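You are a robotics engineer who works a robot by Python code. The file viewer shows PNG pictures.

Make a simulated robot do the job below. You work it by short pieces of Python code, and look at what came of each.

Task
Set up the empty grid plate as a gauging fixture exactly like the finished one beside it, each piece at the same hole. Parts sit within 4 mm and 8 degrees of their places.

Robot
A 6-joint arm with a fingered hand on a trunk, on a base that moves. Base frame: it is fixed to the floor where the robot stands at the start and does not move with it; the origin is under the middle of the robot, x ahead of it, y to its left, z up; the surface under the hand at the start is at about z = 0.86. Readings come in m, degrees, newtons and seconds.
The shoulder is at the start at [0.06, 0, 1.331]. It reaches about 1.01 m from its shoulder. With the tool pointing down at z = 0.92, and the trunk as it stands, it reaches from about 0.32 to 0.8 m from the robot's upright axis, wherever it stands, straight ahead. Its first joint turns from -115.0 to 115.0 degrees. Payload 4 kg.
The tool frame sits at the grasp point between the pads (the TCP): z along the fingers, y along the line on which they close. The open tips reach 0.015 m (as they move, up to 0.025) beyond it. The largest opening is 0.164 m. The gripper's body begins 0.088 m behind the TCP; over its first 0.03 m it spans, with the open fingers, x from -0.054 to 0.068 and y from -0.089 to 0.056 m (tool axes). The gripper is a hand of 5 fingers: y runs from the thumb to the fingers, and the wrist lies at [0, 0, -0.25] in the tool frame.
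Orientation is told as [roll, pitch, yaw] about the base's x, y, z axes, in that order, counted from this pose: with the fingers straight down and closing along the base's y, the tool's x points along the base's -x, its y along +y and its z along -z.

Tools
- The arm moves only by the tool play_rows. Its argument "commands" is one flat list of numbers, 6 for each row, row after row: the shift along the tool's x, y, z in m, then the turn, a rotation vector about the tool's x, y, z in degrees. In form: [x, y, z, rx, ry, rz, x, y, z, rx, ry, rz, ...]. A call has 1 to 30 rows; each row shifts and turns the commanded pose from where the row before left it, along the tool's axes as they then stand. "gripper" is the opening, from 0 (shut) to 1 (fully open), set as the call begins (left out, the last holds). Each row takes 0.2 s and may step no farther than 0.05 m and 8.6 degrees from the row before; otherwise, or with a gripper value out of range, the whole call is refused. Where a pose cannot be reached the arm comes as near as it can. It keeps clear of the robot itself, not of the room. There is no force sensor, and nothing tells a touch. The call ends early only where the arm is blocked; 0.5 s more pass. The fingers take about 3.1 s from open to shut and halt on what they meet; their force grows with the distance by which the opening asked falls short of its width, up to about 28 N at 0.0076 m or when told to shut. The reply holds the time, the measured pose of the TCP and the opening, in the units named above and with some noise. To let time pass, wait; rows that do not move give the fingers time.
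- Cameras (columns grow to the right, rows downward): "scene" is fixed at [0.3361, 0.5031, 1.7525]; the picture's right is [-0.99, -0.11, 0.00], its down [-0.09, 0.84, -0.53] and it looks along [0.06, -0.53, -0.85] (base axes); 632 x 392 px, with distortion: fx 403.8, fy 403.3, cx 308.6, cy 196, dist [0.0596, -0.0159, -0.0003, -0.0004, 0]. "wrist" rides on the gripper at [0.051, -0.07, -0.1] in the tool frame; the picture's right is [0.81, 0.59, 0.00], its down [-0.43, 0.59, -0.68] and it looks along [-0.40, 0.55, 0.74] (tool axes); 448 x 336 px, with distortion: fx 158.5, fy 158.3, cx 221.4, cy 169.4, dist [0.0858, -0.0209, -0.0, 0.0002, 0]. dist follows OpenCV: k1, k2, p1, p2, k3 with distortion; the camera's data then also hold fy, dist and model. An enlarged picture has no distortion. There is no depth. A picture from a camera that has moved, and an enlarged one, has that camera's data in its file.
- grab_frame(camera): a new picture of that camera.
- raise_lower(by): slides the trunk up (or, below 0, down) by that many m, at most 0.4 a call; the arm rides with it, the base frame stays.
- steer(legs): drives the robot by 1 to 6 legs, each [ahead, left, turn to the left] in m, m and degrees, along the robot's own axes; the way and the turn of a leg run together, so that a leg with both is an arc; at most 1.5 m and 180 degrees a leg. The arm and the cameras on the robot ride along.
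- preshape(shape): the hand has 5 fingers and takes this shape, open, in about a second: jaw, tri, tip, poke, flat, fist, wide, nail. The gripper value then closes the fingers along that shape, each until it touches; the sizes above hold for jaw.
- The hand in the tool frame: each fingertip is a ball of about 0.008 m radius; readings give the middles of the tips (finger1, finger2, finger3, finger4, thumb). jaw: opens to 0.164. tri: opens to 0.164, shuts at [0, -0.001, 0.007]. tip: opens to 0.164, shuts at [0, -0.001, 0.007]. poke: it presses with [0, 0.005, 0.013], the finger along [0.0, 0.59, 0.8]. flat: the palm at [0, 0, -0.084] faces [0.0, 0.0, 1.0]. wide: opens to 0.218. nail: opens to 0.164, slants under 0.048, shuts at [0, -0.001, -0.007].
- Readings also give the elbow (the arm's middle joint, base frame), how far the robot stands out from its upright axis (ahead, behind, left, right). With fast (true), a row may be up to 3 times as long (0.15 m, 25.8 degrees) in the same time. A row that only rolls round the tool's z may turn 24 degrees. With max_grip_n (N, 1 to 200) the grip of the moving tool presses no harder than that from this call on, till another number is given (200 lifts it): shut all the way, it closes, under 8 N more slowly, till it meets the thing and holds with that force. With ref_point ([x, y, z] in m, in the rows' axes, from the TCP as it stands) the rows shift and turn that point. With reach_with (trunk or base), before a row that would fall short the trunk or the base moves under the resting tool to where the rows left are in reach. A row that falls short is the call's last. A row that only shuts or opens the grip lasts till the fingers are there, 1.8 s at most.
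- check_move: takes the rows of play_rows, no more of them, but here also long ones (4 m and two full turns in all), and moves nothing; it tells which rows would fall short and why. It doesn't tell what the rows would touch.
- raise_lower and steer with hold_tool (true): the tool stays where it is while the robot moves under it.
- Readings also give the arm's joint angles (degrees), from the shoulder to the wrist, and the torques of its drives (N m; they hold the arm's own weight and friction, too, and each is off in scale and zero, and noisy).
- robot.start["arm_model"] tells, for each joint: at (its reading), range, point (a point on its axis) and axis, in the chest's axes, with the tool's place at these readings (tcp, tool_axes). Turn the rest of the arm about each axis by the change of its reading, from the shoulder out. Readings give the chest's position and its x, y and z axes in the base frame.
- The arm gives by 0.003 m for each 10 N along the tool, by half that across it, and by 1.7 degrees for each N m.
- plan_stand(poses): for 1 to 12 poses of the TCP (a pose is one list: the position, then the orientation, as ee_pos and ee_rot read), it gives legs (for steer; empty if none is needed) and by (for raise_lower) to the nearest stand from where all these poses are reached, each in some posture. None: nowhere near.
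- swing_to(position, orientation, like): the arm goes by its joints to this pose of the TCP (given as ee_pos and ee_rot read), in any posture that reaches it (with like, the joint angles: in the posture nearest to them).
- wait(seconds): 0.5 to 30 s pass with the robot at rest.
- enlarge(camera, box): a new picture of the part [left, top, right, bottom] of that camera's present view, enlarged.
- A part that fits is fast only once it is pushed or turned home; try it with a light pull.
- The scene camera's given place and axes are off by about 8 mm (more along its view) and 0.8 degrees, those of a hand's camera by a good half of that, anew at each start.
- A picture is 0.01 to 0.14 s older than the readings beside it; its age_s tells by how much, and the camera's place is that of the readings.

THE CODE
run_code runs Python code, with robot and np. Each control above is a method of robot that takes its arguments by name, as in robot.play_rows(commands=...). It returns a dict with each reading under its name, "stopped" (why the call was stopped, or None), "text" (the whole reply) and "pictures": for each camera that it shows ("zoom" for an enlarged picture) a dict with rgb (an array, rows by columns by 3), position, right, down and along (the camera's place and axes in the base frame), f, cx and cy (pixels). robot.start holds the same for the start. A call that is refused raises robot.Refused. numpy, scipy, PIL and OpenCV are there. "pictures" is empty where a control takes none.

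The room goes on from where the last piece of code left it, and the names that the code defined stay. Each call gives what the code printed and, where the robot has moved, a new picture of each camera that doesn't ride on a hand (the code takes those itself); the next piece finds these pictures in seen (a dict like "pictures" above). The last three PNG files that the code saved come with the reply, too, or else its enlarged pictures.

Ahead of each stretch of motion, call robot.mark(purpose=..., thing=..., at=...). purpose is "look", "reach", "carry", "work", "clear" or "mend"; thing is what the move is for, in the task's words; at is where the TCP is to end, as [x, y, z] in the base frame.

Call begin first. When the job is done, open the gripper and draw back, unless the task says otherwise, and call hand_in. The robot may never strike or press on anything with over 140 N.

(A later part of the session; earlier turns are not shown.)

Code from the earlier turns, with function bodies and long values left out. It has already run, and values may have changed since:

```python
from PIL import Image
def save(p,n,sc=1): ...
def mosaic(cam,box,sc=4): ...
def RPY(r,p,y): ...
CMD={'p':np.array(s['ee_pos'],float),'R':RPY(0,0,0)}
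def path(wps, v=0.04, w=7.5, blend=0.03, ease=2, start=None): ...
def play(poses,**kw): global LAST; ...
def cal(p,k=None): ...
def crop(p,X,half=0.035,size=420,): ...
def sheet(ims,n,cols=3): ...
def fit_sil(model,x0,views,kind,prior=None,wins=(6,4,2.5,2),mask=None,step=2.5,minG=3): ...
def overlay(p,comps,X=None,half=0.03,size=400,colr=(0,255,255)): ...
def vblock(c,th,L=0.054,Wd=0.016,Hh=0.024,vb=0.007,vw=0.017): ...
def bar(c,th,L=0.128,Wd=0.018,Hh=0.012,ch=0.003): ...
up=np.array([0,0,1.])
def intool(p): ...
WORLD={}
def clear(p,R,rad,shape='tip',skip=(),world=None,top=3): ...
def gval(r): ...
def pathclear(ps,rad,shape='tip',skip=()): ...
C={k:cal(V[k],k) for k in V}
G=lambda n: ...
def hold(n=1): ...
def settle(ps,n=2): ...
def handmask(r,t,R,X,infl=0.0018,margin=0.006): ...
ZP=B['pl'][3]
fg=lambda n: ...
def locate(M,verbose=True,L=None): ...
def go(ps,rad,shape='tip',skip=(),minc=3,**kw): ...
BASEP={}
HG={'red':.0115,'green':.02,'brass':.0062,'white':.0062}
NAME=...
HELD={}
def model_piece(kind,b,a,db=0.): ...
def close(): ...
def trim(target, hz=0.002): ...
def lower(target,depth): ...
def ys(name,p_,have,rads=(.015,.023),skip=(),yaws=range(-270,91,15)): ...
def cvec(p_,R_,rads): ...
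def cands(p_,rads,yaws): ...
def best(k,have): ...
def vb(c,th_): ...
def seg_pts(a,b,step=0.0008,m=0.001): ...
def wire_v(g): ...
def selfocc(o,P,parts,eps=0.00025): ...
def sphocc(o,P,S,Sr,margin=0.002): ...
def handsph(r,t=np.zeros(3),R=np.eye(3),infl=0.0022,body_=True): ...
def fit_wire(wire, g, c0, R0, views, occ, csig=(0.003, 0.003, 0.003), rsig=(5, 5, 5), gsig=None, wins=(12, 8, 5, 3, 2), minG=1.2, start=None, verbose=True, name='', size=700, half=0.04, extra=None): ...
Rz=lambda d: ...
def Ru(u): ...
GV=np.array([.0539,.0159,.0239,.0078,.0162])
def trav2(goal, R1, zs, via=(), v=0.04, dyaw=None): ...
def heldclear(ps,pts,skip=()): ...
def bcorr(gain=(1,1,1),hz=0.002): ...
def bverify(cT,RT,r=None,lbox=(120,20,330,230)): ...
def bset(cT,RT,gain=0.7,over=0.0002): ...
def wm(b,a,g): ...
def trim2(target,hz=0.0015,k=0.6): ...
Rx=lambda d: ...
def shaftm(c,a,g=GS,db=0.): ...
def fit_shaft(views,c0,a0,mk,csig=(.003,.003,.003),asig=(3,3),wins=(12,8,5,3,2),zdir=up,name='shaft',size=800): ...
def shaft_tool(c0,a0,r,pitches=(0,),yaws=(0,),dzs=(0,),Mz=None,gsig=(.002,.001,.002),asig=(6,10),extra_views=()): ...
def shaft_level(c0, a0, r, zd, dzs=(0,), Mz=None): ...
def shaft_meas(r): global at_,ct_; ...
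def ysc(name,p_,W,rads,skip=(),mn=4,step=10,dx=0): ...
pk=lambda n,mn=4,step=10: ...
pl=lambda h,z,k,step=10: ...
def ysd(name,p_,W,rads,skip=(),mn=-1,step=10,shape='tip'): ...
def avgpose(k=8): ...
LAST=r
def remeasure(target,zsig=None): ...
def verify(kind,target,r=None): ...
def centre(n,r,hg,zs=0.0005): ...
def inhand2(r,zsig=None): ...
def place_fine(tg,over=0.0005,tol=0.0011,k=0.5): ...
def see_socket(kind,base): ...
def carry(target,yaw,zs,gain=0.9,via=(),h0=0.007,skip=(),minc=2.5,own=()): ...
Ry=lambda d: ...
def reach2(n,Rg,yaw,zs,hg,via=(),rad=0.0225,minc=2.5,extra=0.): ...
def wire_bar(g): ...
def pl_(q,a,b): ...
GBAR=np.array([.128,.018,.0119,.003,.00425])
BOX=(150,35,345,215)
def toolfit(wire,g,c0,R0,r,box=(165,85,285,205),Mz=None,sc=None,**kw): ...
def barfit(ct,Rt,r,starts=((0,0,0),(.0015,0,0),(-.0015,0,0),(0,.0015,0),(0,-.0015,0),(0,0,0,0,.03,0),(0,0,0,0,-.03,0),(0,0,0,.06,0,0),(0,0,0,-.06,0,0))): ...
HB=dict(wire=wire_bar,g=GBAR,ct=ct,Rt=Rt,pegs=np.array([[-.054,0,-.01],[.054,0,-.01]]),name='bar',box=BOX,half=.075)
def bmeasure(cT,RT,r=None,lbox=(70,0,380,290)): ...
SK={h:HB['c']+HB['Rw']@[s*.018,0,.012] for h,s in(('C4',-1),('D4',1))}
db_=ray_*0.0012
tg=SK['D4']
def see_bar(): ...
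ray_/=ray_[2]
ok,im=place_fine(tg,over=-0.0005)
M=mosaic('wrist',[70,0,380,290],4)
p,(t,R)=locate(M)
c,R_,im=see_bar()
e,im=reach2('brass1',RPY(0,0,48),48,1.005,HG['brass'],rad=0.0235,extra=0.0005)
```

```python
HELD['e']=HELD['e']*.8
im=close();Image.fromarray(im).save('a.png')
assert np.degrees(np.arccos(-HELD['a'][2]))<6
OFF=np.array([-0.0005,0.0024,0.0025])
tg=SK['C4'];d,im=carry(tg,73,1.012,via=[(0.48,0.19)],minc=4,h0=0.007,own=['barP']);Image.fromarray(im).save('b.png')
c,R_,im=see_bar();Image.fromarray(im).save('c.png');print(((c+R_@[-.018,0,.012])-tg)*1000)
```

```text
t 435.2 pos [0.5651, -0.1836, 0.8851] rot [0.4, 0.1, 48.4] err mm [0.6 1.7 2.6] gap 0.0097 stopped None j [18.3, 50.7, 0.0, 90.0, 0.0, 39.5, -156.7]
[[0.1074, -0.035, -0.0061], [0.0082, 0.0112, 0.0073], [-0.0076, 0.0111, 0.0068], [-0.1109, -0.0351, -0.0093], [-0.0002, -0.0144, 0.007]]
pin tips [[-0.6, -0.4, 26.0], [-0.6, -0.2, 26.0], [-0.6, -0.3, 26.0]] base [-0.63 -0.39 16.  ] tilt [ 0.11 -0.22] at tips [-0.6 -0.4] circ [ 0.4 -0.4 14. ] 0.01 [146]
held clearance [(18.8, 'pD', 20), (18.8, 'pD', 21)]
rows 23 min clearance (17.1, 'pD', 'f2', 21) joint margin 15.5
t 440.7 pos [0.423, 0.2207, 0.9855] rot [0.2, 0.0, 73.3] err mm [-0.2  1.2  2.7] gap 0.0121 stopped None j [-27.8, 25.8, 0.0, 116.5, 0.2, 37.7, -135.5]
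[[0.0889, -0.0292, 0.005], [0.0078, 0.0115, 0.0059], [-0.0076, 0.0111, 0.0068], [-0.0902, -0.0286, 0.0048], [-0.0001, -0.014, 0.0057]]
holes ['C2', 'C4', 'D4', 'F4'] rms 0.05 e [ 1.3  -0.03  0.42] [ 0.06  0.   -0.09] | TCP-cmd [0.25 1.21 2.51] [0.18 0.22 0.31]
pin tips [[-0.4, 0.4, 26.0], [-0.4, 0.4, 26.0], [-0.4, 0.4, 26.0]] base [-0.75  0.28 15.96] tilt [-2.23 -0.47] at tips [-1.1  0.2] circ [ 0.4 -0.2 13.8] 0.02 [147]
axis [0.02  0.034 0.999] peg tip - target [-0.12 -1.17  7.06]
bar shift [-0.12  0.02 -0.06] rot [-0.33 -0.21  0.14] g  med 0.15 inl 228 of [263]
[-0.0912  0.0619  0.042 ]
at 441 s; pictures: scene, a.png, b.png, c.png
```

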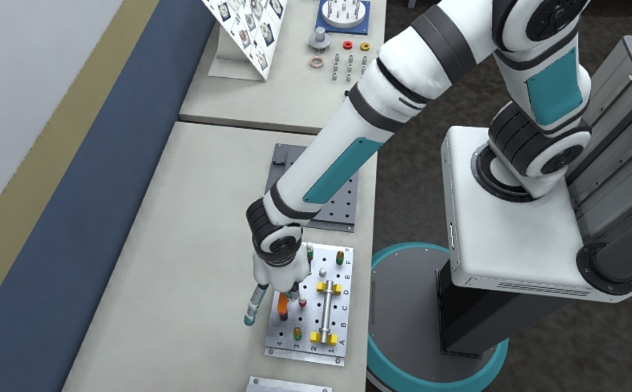

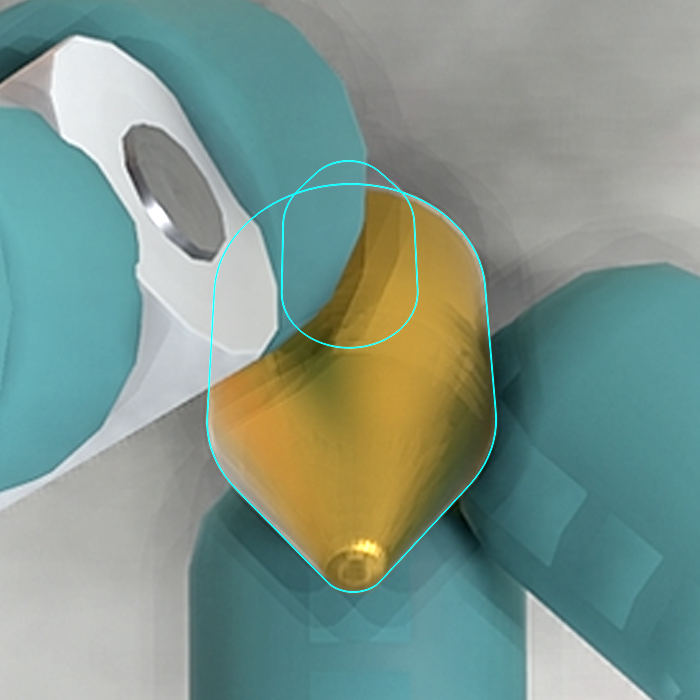

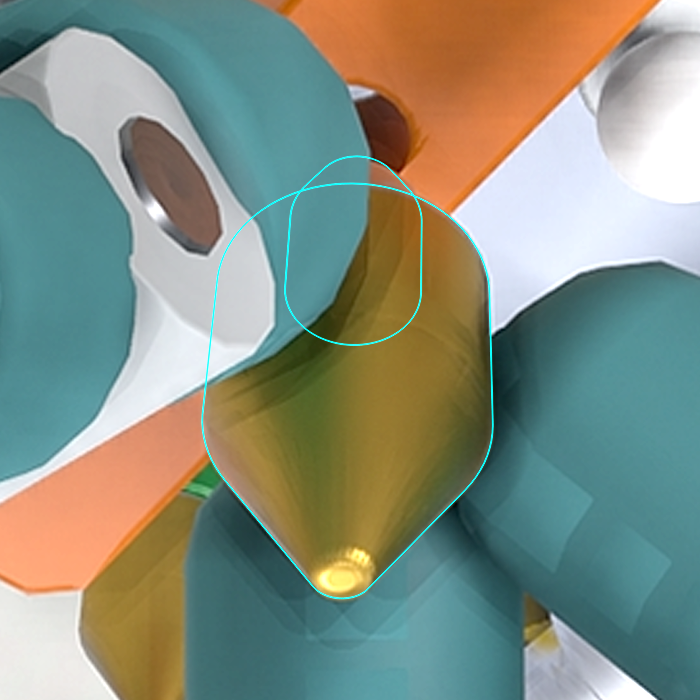

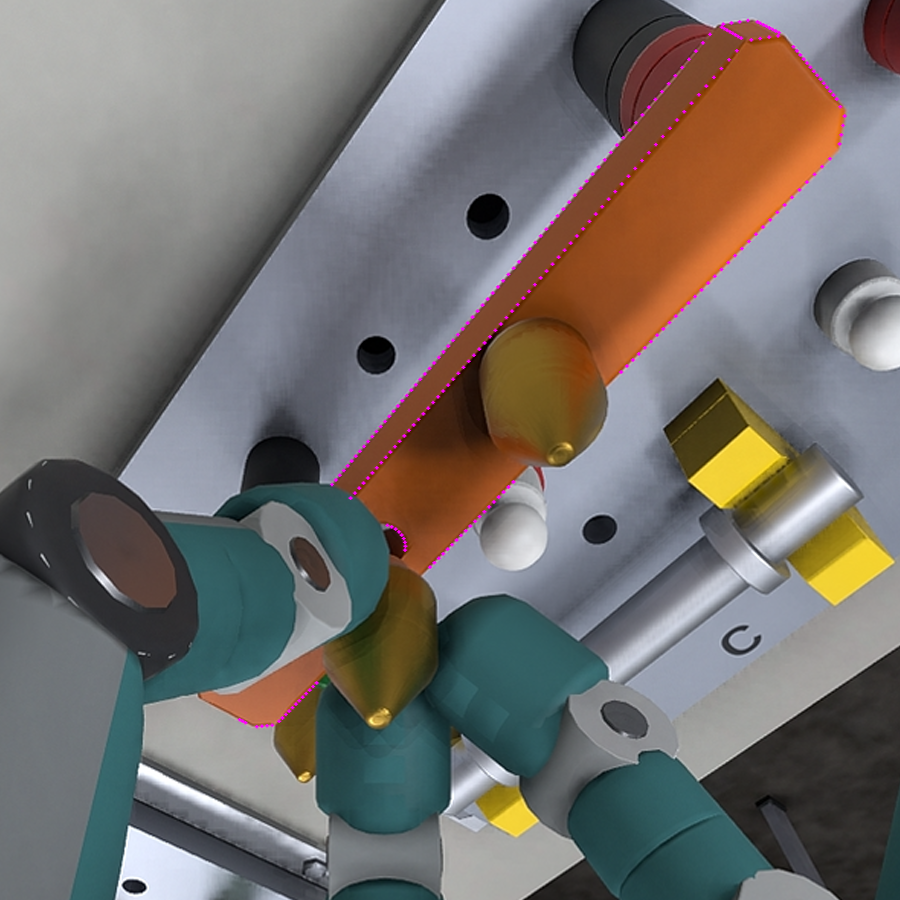

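```python
OFF=np.array([-0.0002,0.002,0.0025])
ok,im=place_fine(tg,over=-0.0005);print(ok);Image.fromarray(im).save('b.png')
if ok:
    robot.mark(purpose='clear',thing=NAME['brass'],at=[float(v) for v in CMD['p']+[0,0,.05]])
    r=play(hold(2),gripper=gval(0.0235));print(r['fingertips']);WORLD['pC']=('cyl',SK['C4'],up,.0245,.008)
    b,a,im=verify('brass',tg);Image.fromarray(im).save('a.png')
```

```text
t 441.5 pos [0.4222, 0.222, 0.9796] rot [-0.6, -1.6, 73.4] err mm [-0.9  2.4  1.7] gap 0.013 stopped None j [-27.6, 25.7, 0.0, 117.9, 1.4, 34.9, -136.7]
holes ['C2', 'C4', 'D4', 'F4'] rms 0.04 e [ 0.38 -0.37  0.23] [-0.    0.02 -0.05] | TCP-cmd [-0.63  2.41  1.93] [-0.21  0.13  0.32]
pin tips [[-0.9, 0.7, 25.9], [-0.9, 0.7, 25.9], [-1.0, 0.7, 25.9]] base [-1.01  0.41 15.91] tilt [-0.37 -1.68] at tips [-1.1  0.1] circ [ 0.2 -0.1 13.9] 0.02 [143]
axis [ 0.013 -0.025  1.   ] peg tip - target [-0.78  1.28  1.66]
t 442.3 pos [0.4209, 0.2192, 0.9781] rot [-0.6, -1.6, 73.4] err mm [-2.8  0.7  0.7] gap 0.0126 stopped None j [-27.5, 25.5, 0.0, 118.2, 1.4, 34.7, -136.9]
holes ['C2', 'C4', 'D4', 'F4'] rms 0.06 e [ 0.1  -0.47  1.07] [-0.01  0.04 -0.09] | TCP-cmd [-2.06  1.51  2.08] [-0.15  0.13  0.31]
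pin tips [[-0.6, 0.6, 25.9], [-0.6, 0.4, 25.9], [-0.5, 0.4, 25.9]] base [-0.86  0.39 15.87] tilt [-1.24 -1.27] at tips [-1.   0.2] circ [ 0.8 -0.3 13.7] 0.02 [144]
axis [ 0.01 -0.01  1.  ] peg tip - target [-1.64 -0.98  1.32]
NOT ALIGNED
False
at 442 s; pictures: scene, b.png
```

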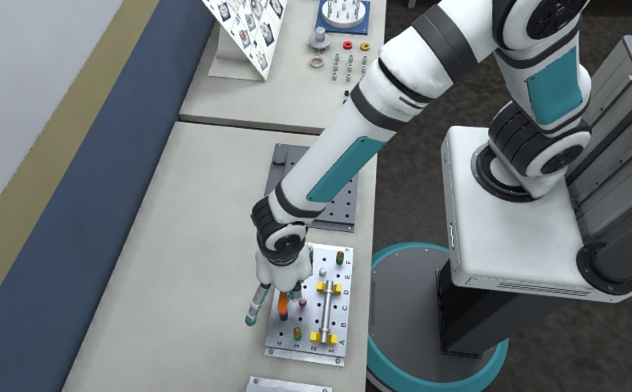

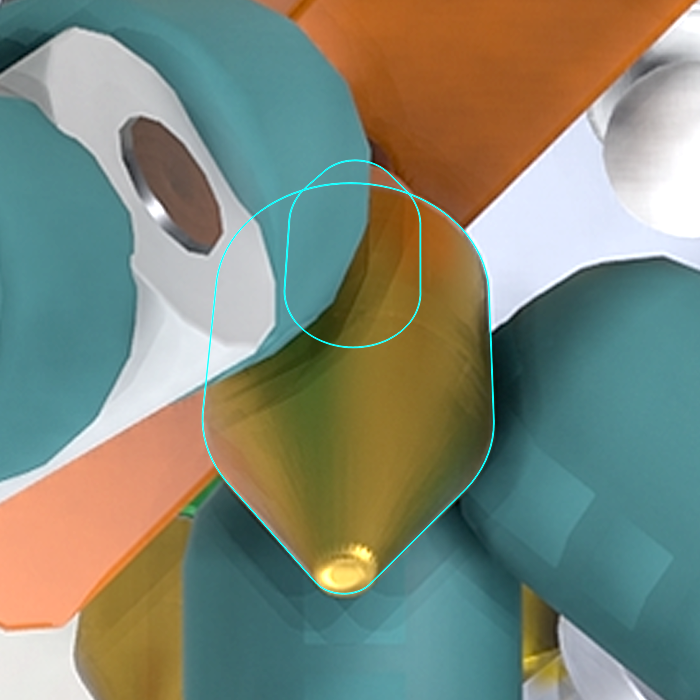

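```python
p1=CMD['p']+[0.0008,0.0006,-0.0009];r=play([(p1,CMD['R'])]*2);d,im=remeasure(tg);Image.fromarray(im).save('b.png')
if np.hypot(*d[:2])<0.0011:
    ok,im=place_fine(tg,over=-0.0005);print(ok);Image.fromarray(im).save('b.png')
    if ok:
        robot.mark(purpose='clear',thing=NAME['brass'],at=[float(v) for v in CMD['p']+[0,0,.05]])
        r=play(hold(2),gripper=gval(0.0235));print(r['fingertips']);WORLD['pC']=('cyl',SK['C4'],up,.0245,.008)
        b,a,im=verify('brass',tg);Image.fromarray(im).save('a.png')
```

```text
t 442.8 pos [0.4226, 0.2208, 0.9762] rot [-0.6, -1.6, 73.4] err mm [-1.9  1.7 -0.3] gap 0.0124 stopped None j [-27.4, 25.8, 0.0, 118.0, 1.4, 34.6, -137.0]
holes ['C2', 'C4', 'D4', 'F4'] rms 0.02 e [0.17 1.02 0.87] [ 0.1   0.05 -0.03] | TCP-cmd [-1.52  1.02  1.91] [-0.13  0.15  0.3 ]
pin tips [[-0.4, 0.3, 25.8], [-0.5, 0.3, 25.8], [-0.4, 0.3, 25.8]] base [-0.69  0.17 15.83] tilt [-1.79 -0.56] at tips [-1.   0.1] circ [ 0.8 -0.3 13.7] 0.02 [136]
axis [0.001 0.003 1.   ] peg tip - target [-0.05 -1.21  0.28]
at 443 s; pictures: scene, b.png
```

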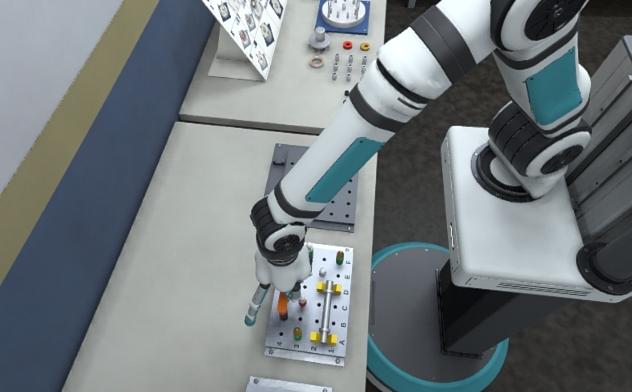

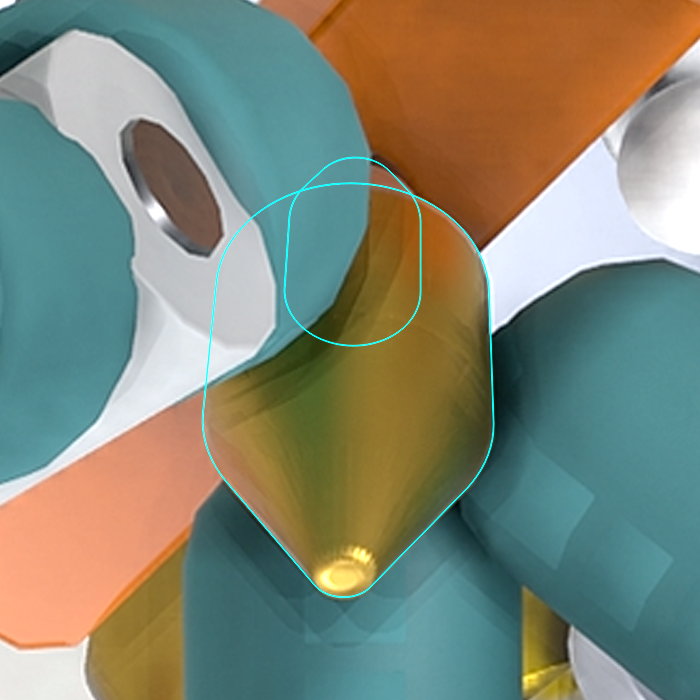

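```python
robot.mark(purpose='work',thing=NAME['brass'],at=[float(v) for v in CMD['p']-[0,0,.01]])
HELD['d']=HELD['d']*[.45,.45,1];d,im=lower(tg,0.005);ok=False
if d[2]<-0.003 and np.hypot(*d[:2])<0.0017:
    d,im=lower(tg,0.0095);ok=d[2]<-0.0078
print(ok);Image.fromarray(im).save('b.png')
if ok:
    robot.mark(purpose='clear',thing=NAME['brass'],at=[float(v) for v in CMD['p']+[0,0,.05]])
    r=play(hold(2),gripper=gval(0.0235));print(r['fingertips']);WORLD['pC']=('cyl',SK['C4'],up,.0245,.008)
    b,a,im=verify('brass',tg);Image.fromarray(im).save('a.png')
```

```text
t 443.9 pos [0.4232, 0.2199, 0.9742] rot [-0.7, -1.6, 73.4] err mm [-1.3  0.3  3. ] gap 0.0122 stopped None j [-27.4, 26.3, 0.0, 117.9, 1.5, 34.2, -137.0]
[[0.0889, -0.0292, 0.005], [0.0078, 0.0115, 0.0059], [-0.008, 0.0102, 0.0071], [-0.0902, -0.0286, 0.0048], [-0.0001, -0.014, 0.0057]] [-0.45, -18.39, 0.44, -7.52, -0.09, 0.13, -0.07]
holes ['C2', 'C4', 'D4', 'F4'] rms 0.04 e [ 0.36  0.38 -0.49] [ 0.08  0.05 -0.05] | TCP-cmd [-1.43  0.77  3.29] [-0.11  0.07  0.32]
pin tips [[-0.5, 0.1, 25.0], [-0.4, -0.1, 25.0], [-0.5, 0.1, 25.0]] base [-0.55 -0.17 15.03] tilt [-0.44 -1.26] at tips [-0.6 -0.3] circ [ 0.8 -0.3 13.7] 0.04 [150]
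axis [ 0.005 -0.024  1.   ] peg tip - target [ 0.3  -0.91 -2.81]
False
at 444 s; pictures: scene, b.png
```

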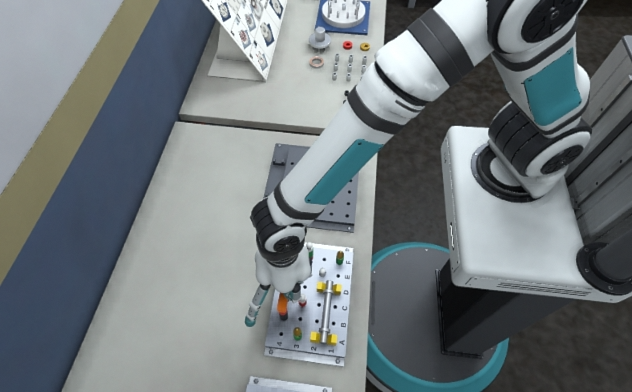

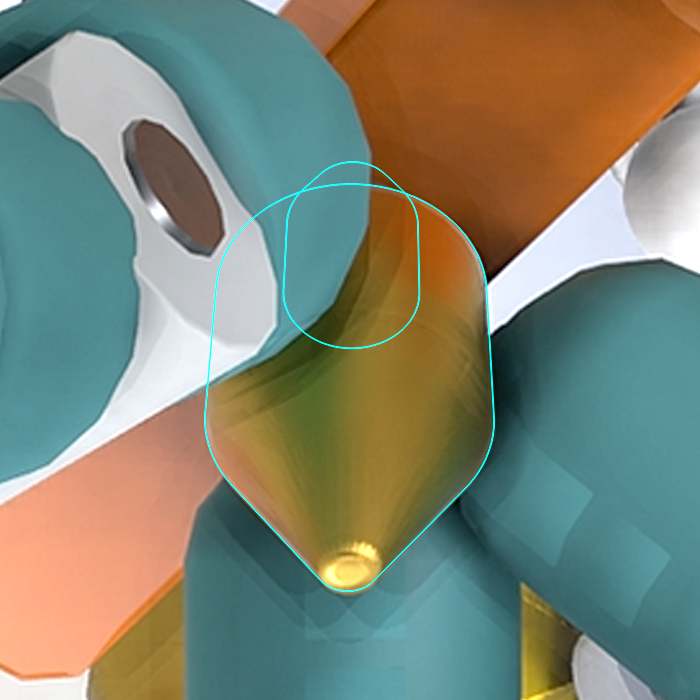

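```python
p1=CMD['p']+[0,0.0006,0];R1=CMD['R']
r=play([(p1-[0,0,z],R1) for z in(0.001,0.003,0.0055,0.0055)]);print(r['fingertips'],r['joint torques'])
d,im=remeasure(tg,zsig=0.002);Image.fromarray(im).save('b.png')
```

```text
t 444.8 pos [0.4226, 0.2206, 0.9685] rot [-0.6, -1.6, 73.4] err mm [-1.9  0.4  2.8] gap 0.0115 stopped None j [-27.5, 27.0, 0.0, 117.7, 1.5, 33.6, -136.9]
[[0.0889, -0.0292, 0.005], [0.0079, 0.0107, 0.0072], [-0.008, 0.0102, 0.0071], [-0.0902, -0.0286, 0.0048], [-0.0001, -0.014, 0.0057]] [-0.49, -17.89, 0.17, -7.25, 0.02, -0.01, -0.04]
holes ['C2', 'C4', 'D4', 'F4'] rms 0.05 e [-0.17 -0.3   1.32] [ 0.03  0.09 -0.04] | TCP-cmd [-1.36  1.26  3.62] [-0.17  0.17  0.34]
pin tips [[-0.2, -0.6, 24.8], [-0.2, -0.5, 24.9], [-0.3, -0.5, 24.9]] base [-0.25 -0.56 14.77] tilt [-0.45  0.02] at tips [-0.3 -0.6] circ [ 0.3 -0.5 13.5] 0.01 [143]
axis [-0.015 -0.016  1.   ] peg tip - target [ 0.84 -0.31 -7.73]
at 445 s; pictures: scene, b.png
```

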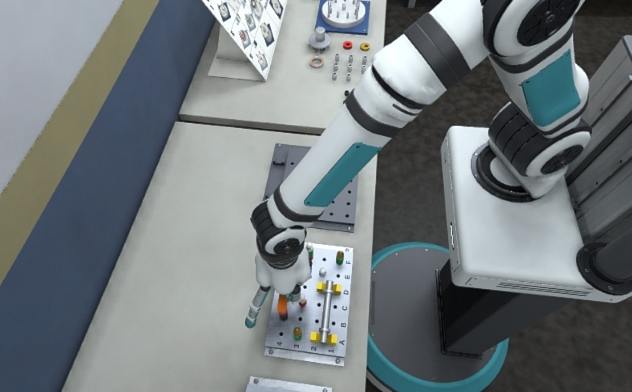

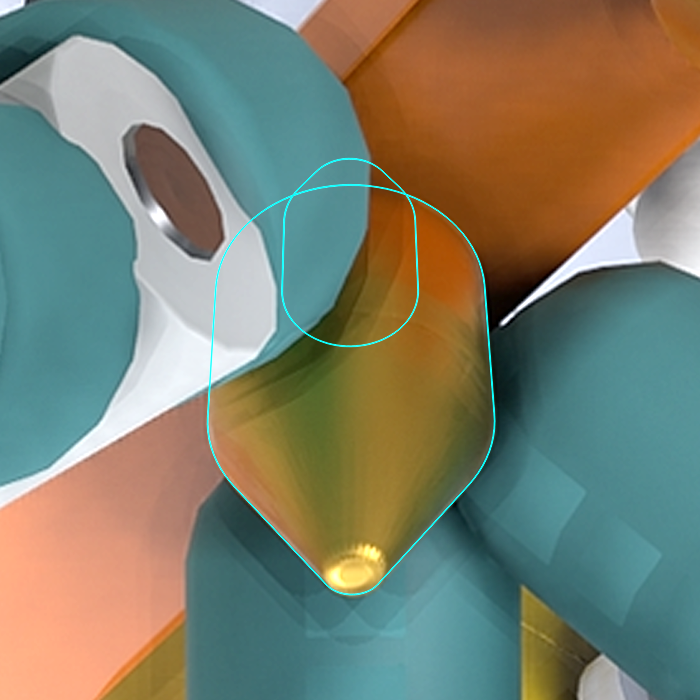

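```python
r=play([(CMD['p']-[0,0,.0008],CMD['R'])])
robot.mark(purpose='clear',thing=NAME['brass'],at=[float(v) for v in CMD['p']+[0,0,.05]])
r=play(hold(2),gripper=gval(0.0235));print(r['fingertips']);WORLD['pC']=('cyl',SK['C4'],up,.0245,.008)
b,a,im=verify('brass',tg);Image.fromarray(im).save('a.png')
```

```text
t 445.2 pos [0.4224, 0.2217, 0.9686] rot [-0.7, -1.7, 73.4] err mm [-2.1  1.5  3.7] gap 0.0115 stopped None j [-27.5, 27.0, 0.0, 117.9, 1.5, 33.4, -136.9]
t 447.0 pos [0.4235, 0.2218, 0.9671] rot [-0.6, -1.6, 73.4] err mm [-1.   1.6  2.2] gap 0.0319 stopped None j [-27.6, 27.2, 0.0, 117.9, 1.5, 33.3, -136.8]
[[0.1121, -0.0371, -0.0112], [0.014, 0.0187, 0.0069], [-0.0138, 0.02, 0.0064], [-0.1094, -0.0356, -0.0081], [-0.0003, -0.0237, 0.0065]]
VERIFY brass base-target [ 1.11 -1.83  2.29] tilt [ 0.1 -0.1] 0.05 [187]
at 447 s; pictures: scene, a.png
```

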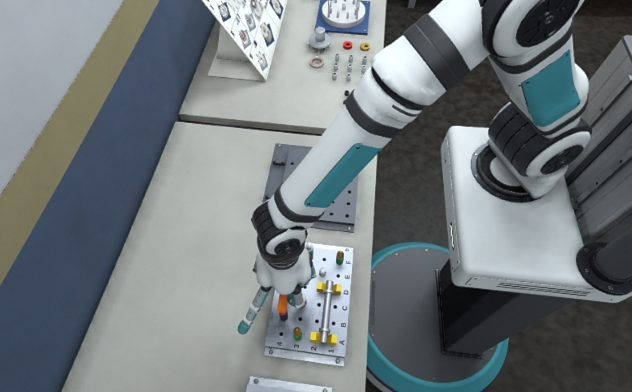

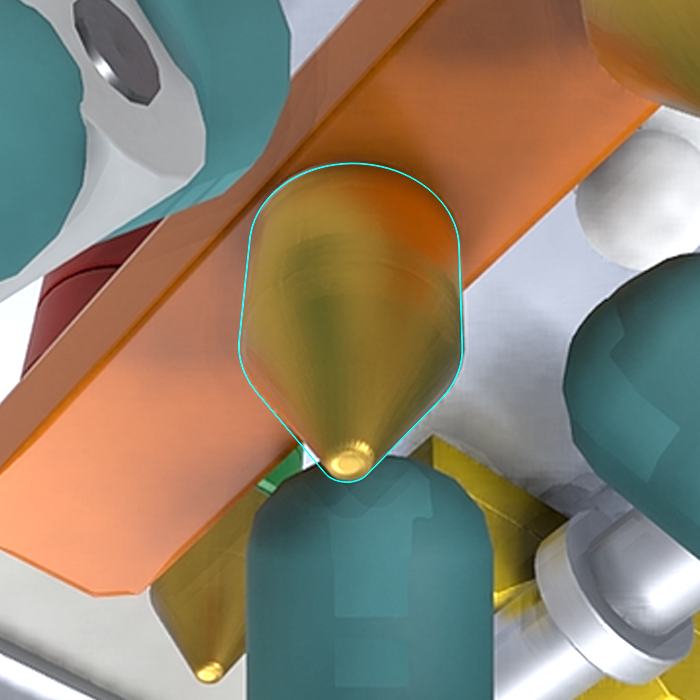

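```python
p0=CMD['p'].copy();Rf=RPY(0,0,65);end=np.array([0.56,0.08,1.06])
robot.mark(purpose='clear',thing='gauging fixture',at=[float(v) for v in end])
ps=path([(p0+[0,0,.06],CMD['R']),(end,Rf)],v=0.025,w=6,blend=0.015,ease=3)
k=next(i for i,(p_,_) in enumerate(ps) if p_[2]>p0[2]+.045)+1
r=go(ps[:k],.0235,'tiplight',minc=3)
pathclear([(p_+OFF,R_) for p_,R_ in ps[k:]],.06,'tiplight')
r=play(settle(ps[k:],4),gripper=1.0);print(r['fingertips'])
M=mosaic('wrist',[0,0,448,336],4);save(M,'a.png',.8)
S=cal(mosaic('scene',[255,230,365,392],6));save(S,'b.png',1.2)
```

```text
rows 4 min clearance (6.1, 'pC', 'f2', 0) joint margin 29.8
t 448.3 pos [0.4261, 0.2177, 1.0218] rot [-0.7, -1.6, 73.4] err mm [-0.9  0.   1.2] gap 0.0319 stopped None j [-27.0, 20.9, 0.0, 117.2, 1.3, 40.3, -137.1]
[(44.6, 'pC', 'f3', 1), (47.6, 'pD', 'f2', 0), (48.3, 'pC', 'f3', 2)]
t 451.2 pos [0.5593, 0.0814, 1.0612] rot [-0.1, 0.1, 65.6] err mm [-0.7  1.4  1.2] gap 0.164 stopped None j [-8.3, 28.9, 0.0, 97.4, -0.1, 53.6, -147.2]
[[0.1126, -0.0365, -0.0108], [0.0527, 0.0739, 0.0074], [-0.0532, 0.0729, 0.0075], [-0.1093, -0.0345, -0.0074], [0.0003, -0.09, 0.0066]]
at 451 s; pictures: scene, a.png, b.png
```

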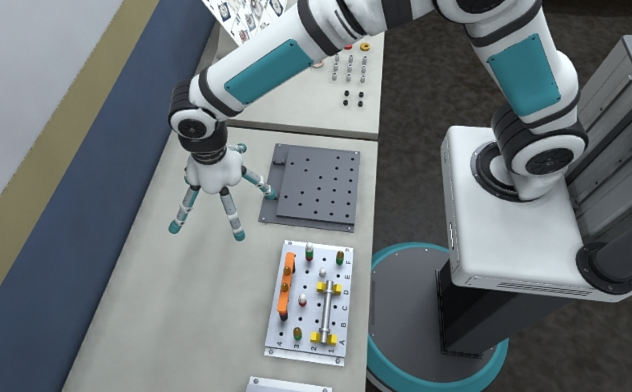

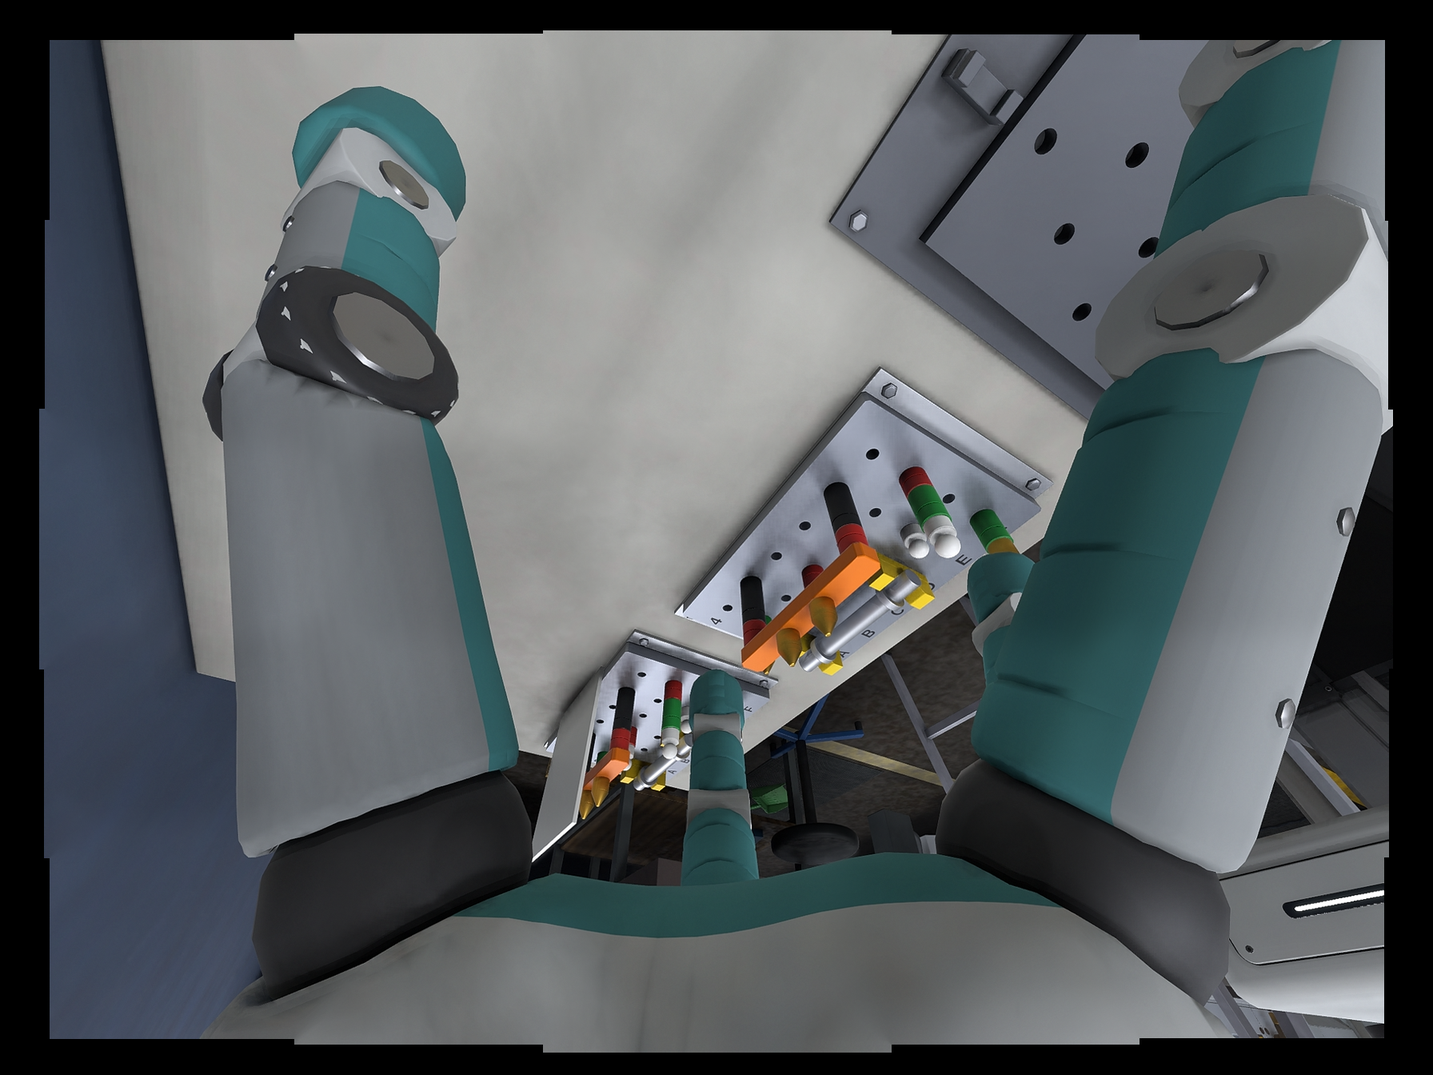

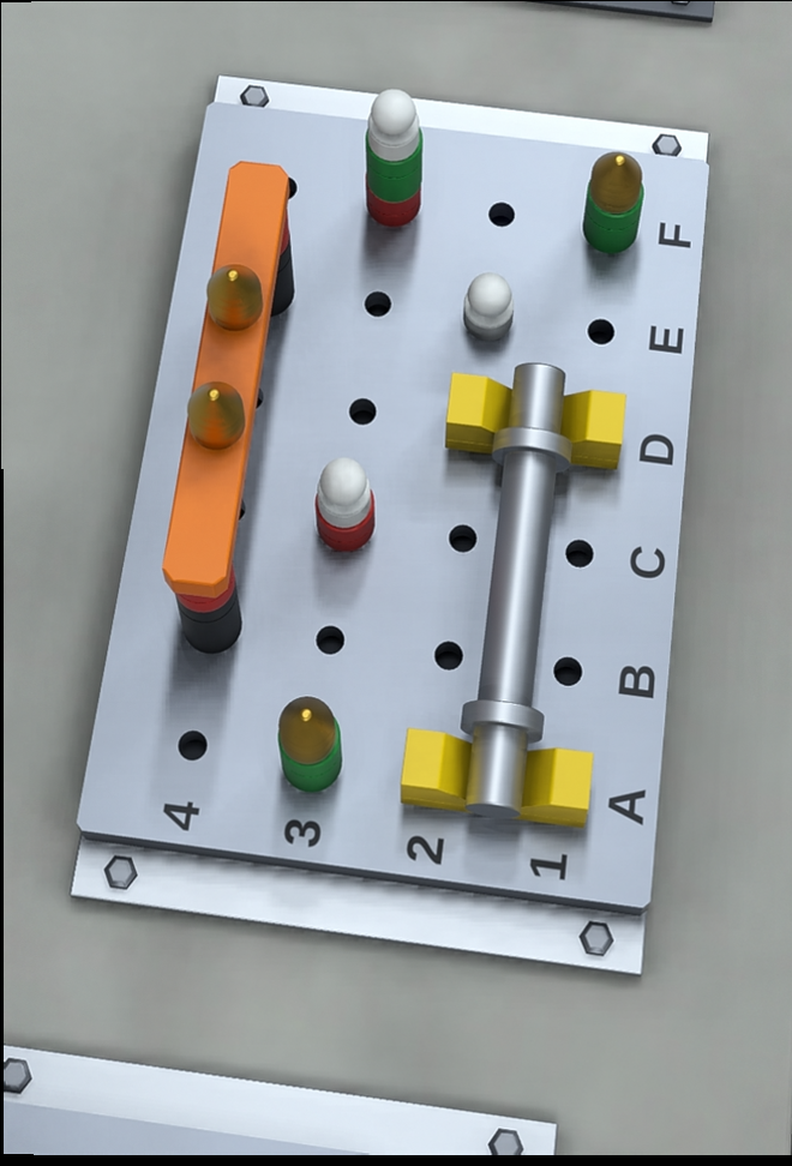

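```python
p,(t,R)=locate(M);Mz=mosaic('wrist',[160,110,335,265],6);pz=dict(Mz);pz.update({q:p[q] for q in('position','right','down','along')})
LIST=[('B4',0,'black'),('B4',.045,'red'),('E4',0,'black'),('E4',.045,'red'),('A3',0,'green'),('A3',.03,'brass'),('F1',0,'green'),('F1',.03,'brass'),('F3',0,'red'),('F3',.02,'green'),('F3',.05,'white'),('C3',0,'red'),('C3',.02,'white'),('E2',0,'white'),('C4',.077,'brass'),('D4',.077,'brass')]
def full(g):
    e_x=g('A2')-g('A1');a_=np.arctan2(e_x[1],e_x[0]);e_y=(g('A1')-g('B1'))/np.linalg.norm(g('A1')-g('B1'));o=[]
    for h,z,k in LIST: o+=model_piece(k,g(h)+[0,0,z],up)
    for a,b in(('A1','A2'),('D1','D2')): o+=vblock((g(a)+g(b))/2,a_,*GV)
    o+=bar((g('B4')+g('E4'))/2+[0,0,.065],a_+np.pi/2,*GBAR[:4]);o+=shaftm((g('A1')+g('D2'))/2+[0,0,.0191],e_y);return o
cen=lambda g:(g('C2')+g('D3'))/2+[0,0,.03]
sheet([overlay(S,full(G),X=cen(G),size=700,half=.125),overlay(pz,full(G),X=cen(G),size=700,half=.125)],'a.png',2)
sheet([overlay(C[k],full(fg),X=cen(fg),size=700,half=.13) for k in('M2','M3')],'b.png',2)
Image.fromarray(crop(pz,cen(G),.115,1100)['rgb']).save('c.png')
# tips of the pins, by two rays
for h,z,k in LIST:
    if k in('brass','white'):
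        b0=G(h)+[0,0,z];mk_=handmask(LAST,t,R,b0)
        try:
            x,e_,nn=fit_sil(lambda x:model_piece(k,b0+x,up),np.zeros(3),[S,pz],'any',mask=mk_,wins=(4,3,2),step=1.5,minG=1.5);print(h,k,(x*1000).round(1),round(e_,2),nn)
        except Exception as ex: print(h,ex)
```

```text
holes ['D4', 'E3', 'F4', 'r34', 'r35', 'r42', 'r43', 'r51'] rms 0.07 e [-0.36 -0.44 -0.33] [ 0.12 -0.04 -0.09] | TCP-cmd [-0.69  1.57  2.69] [-0.03 -0.16  0.61]
A3 brass [ 0.6 -0.2 -0.1] 0.17 [98, 41]
F1 brass [ 0.7  0.  -0.6] 0.14 [91, 27]
F3 white [-0.7  0.1 -0.4] 0.24 [58, 33, 77, 60]
C3 white [ 0.4 -0.2 -0.1] 0.18 [58, 27, 14, 15]
E2 white [ 0.4 -0.2 -0.3] 0.21 [48, 18, 64, 48]
C4 brass [ 0.  -0.5 -0.2] 0.25 [104, 125]
D4 brass [ 0.5 -0.4 -0.3] 0.26 [104, 132]
at 451 s; pictures: a.png, b.png, c.png
```

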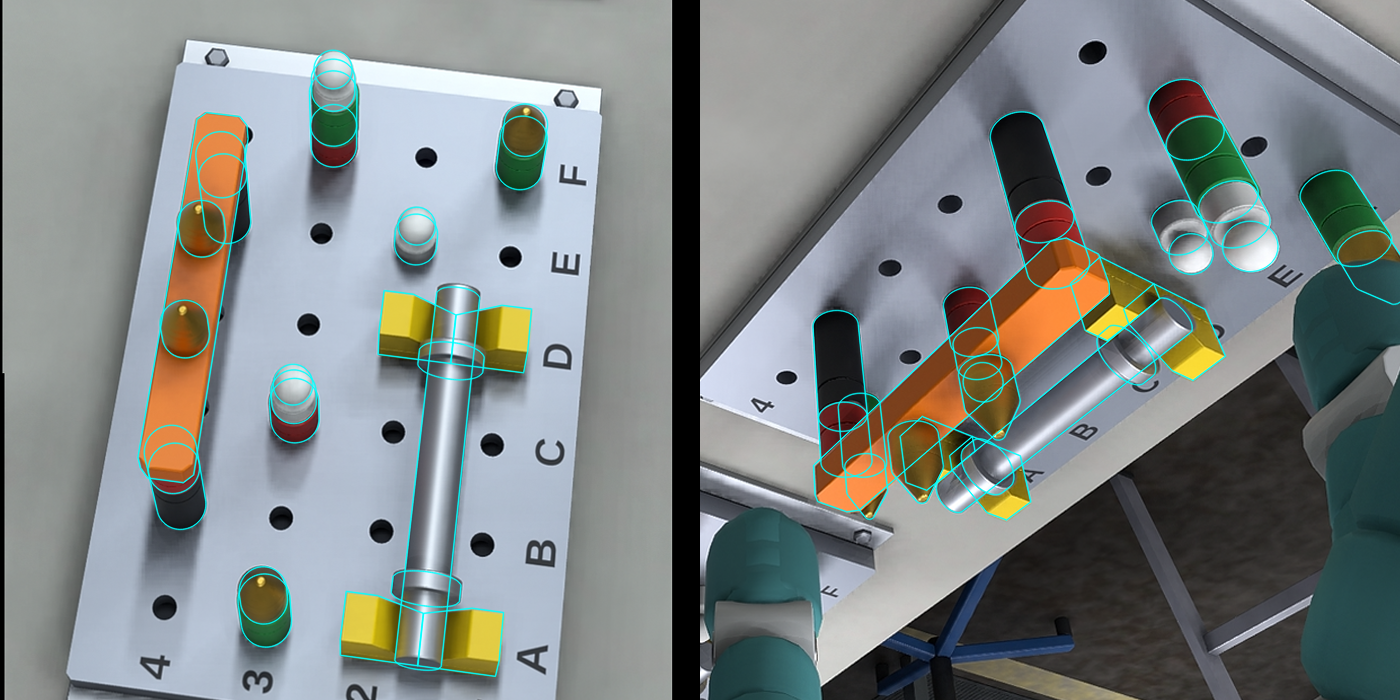

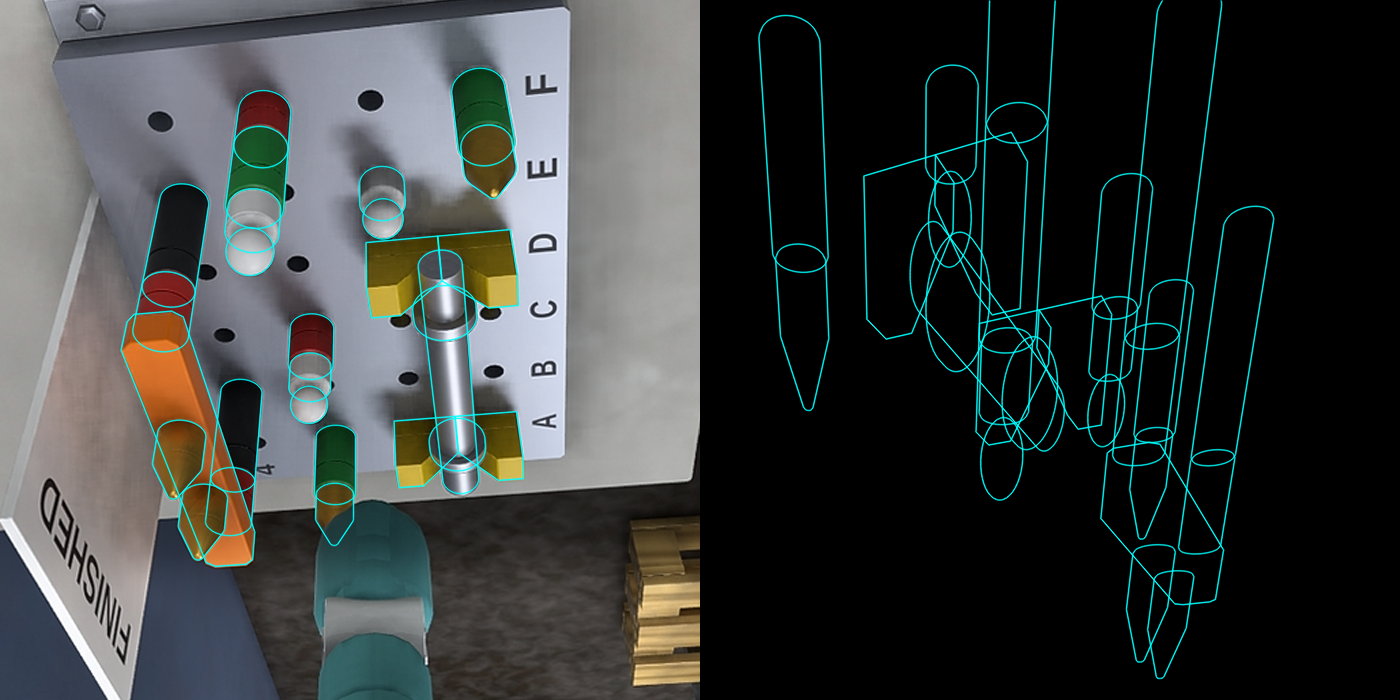

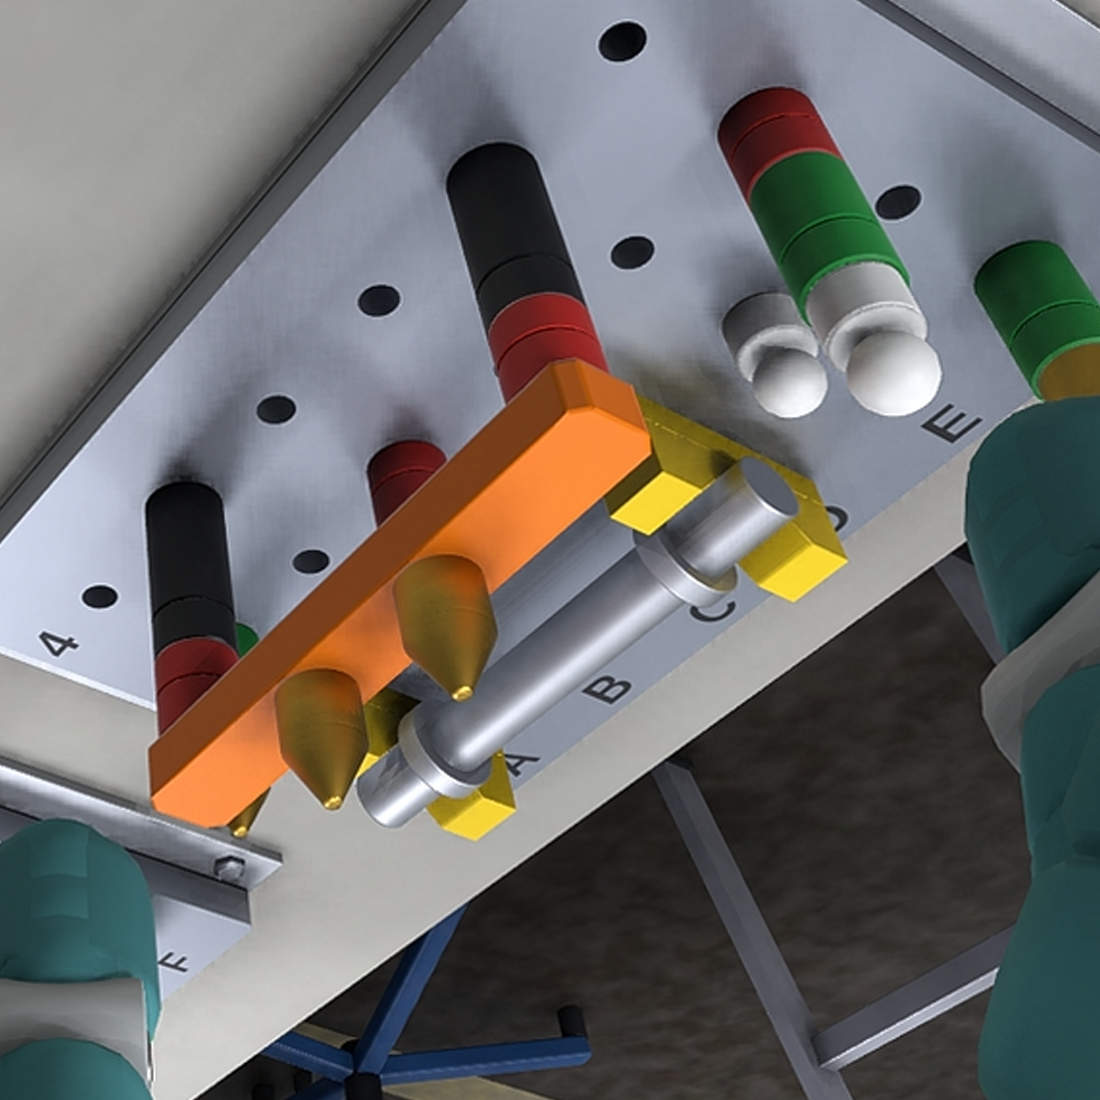

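Request:
hand_in()

```text
Handed in.
```

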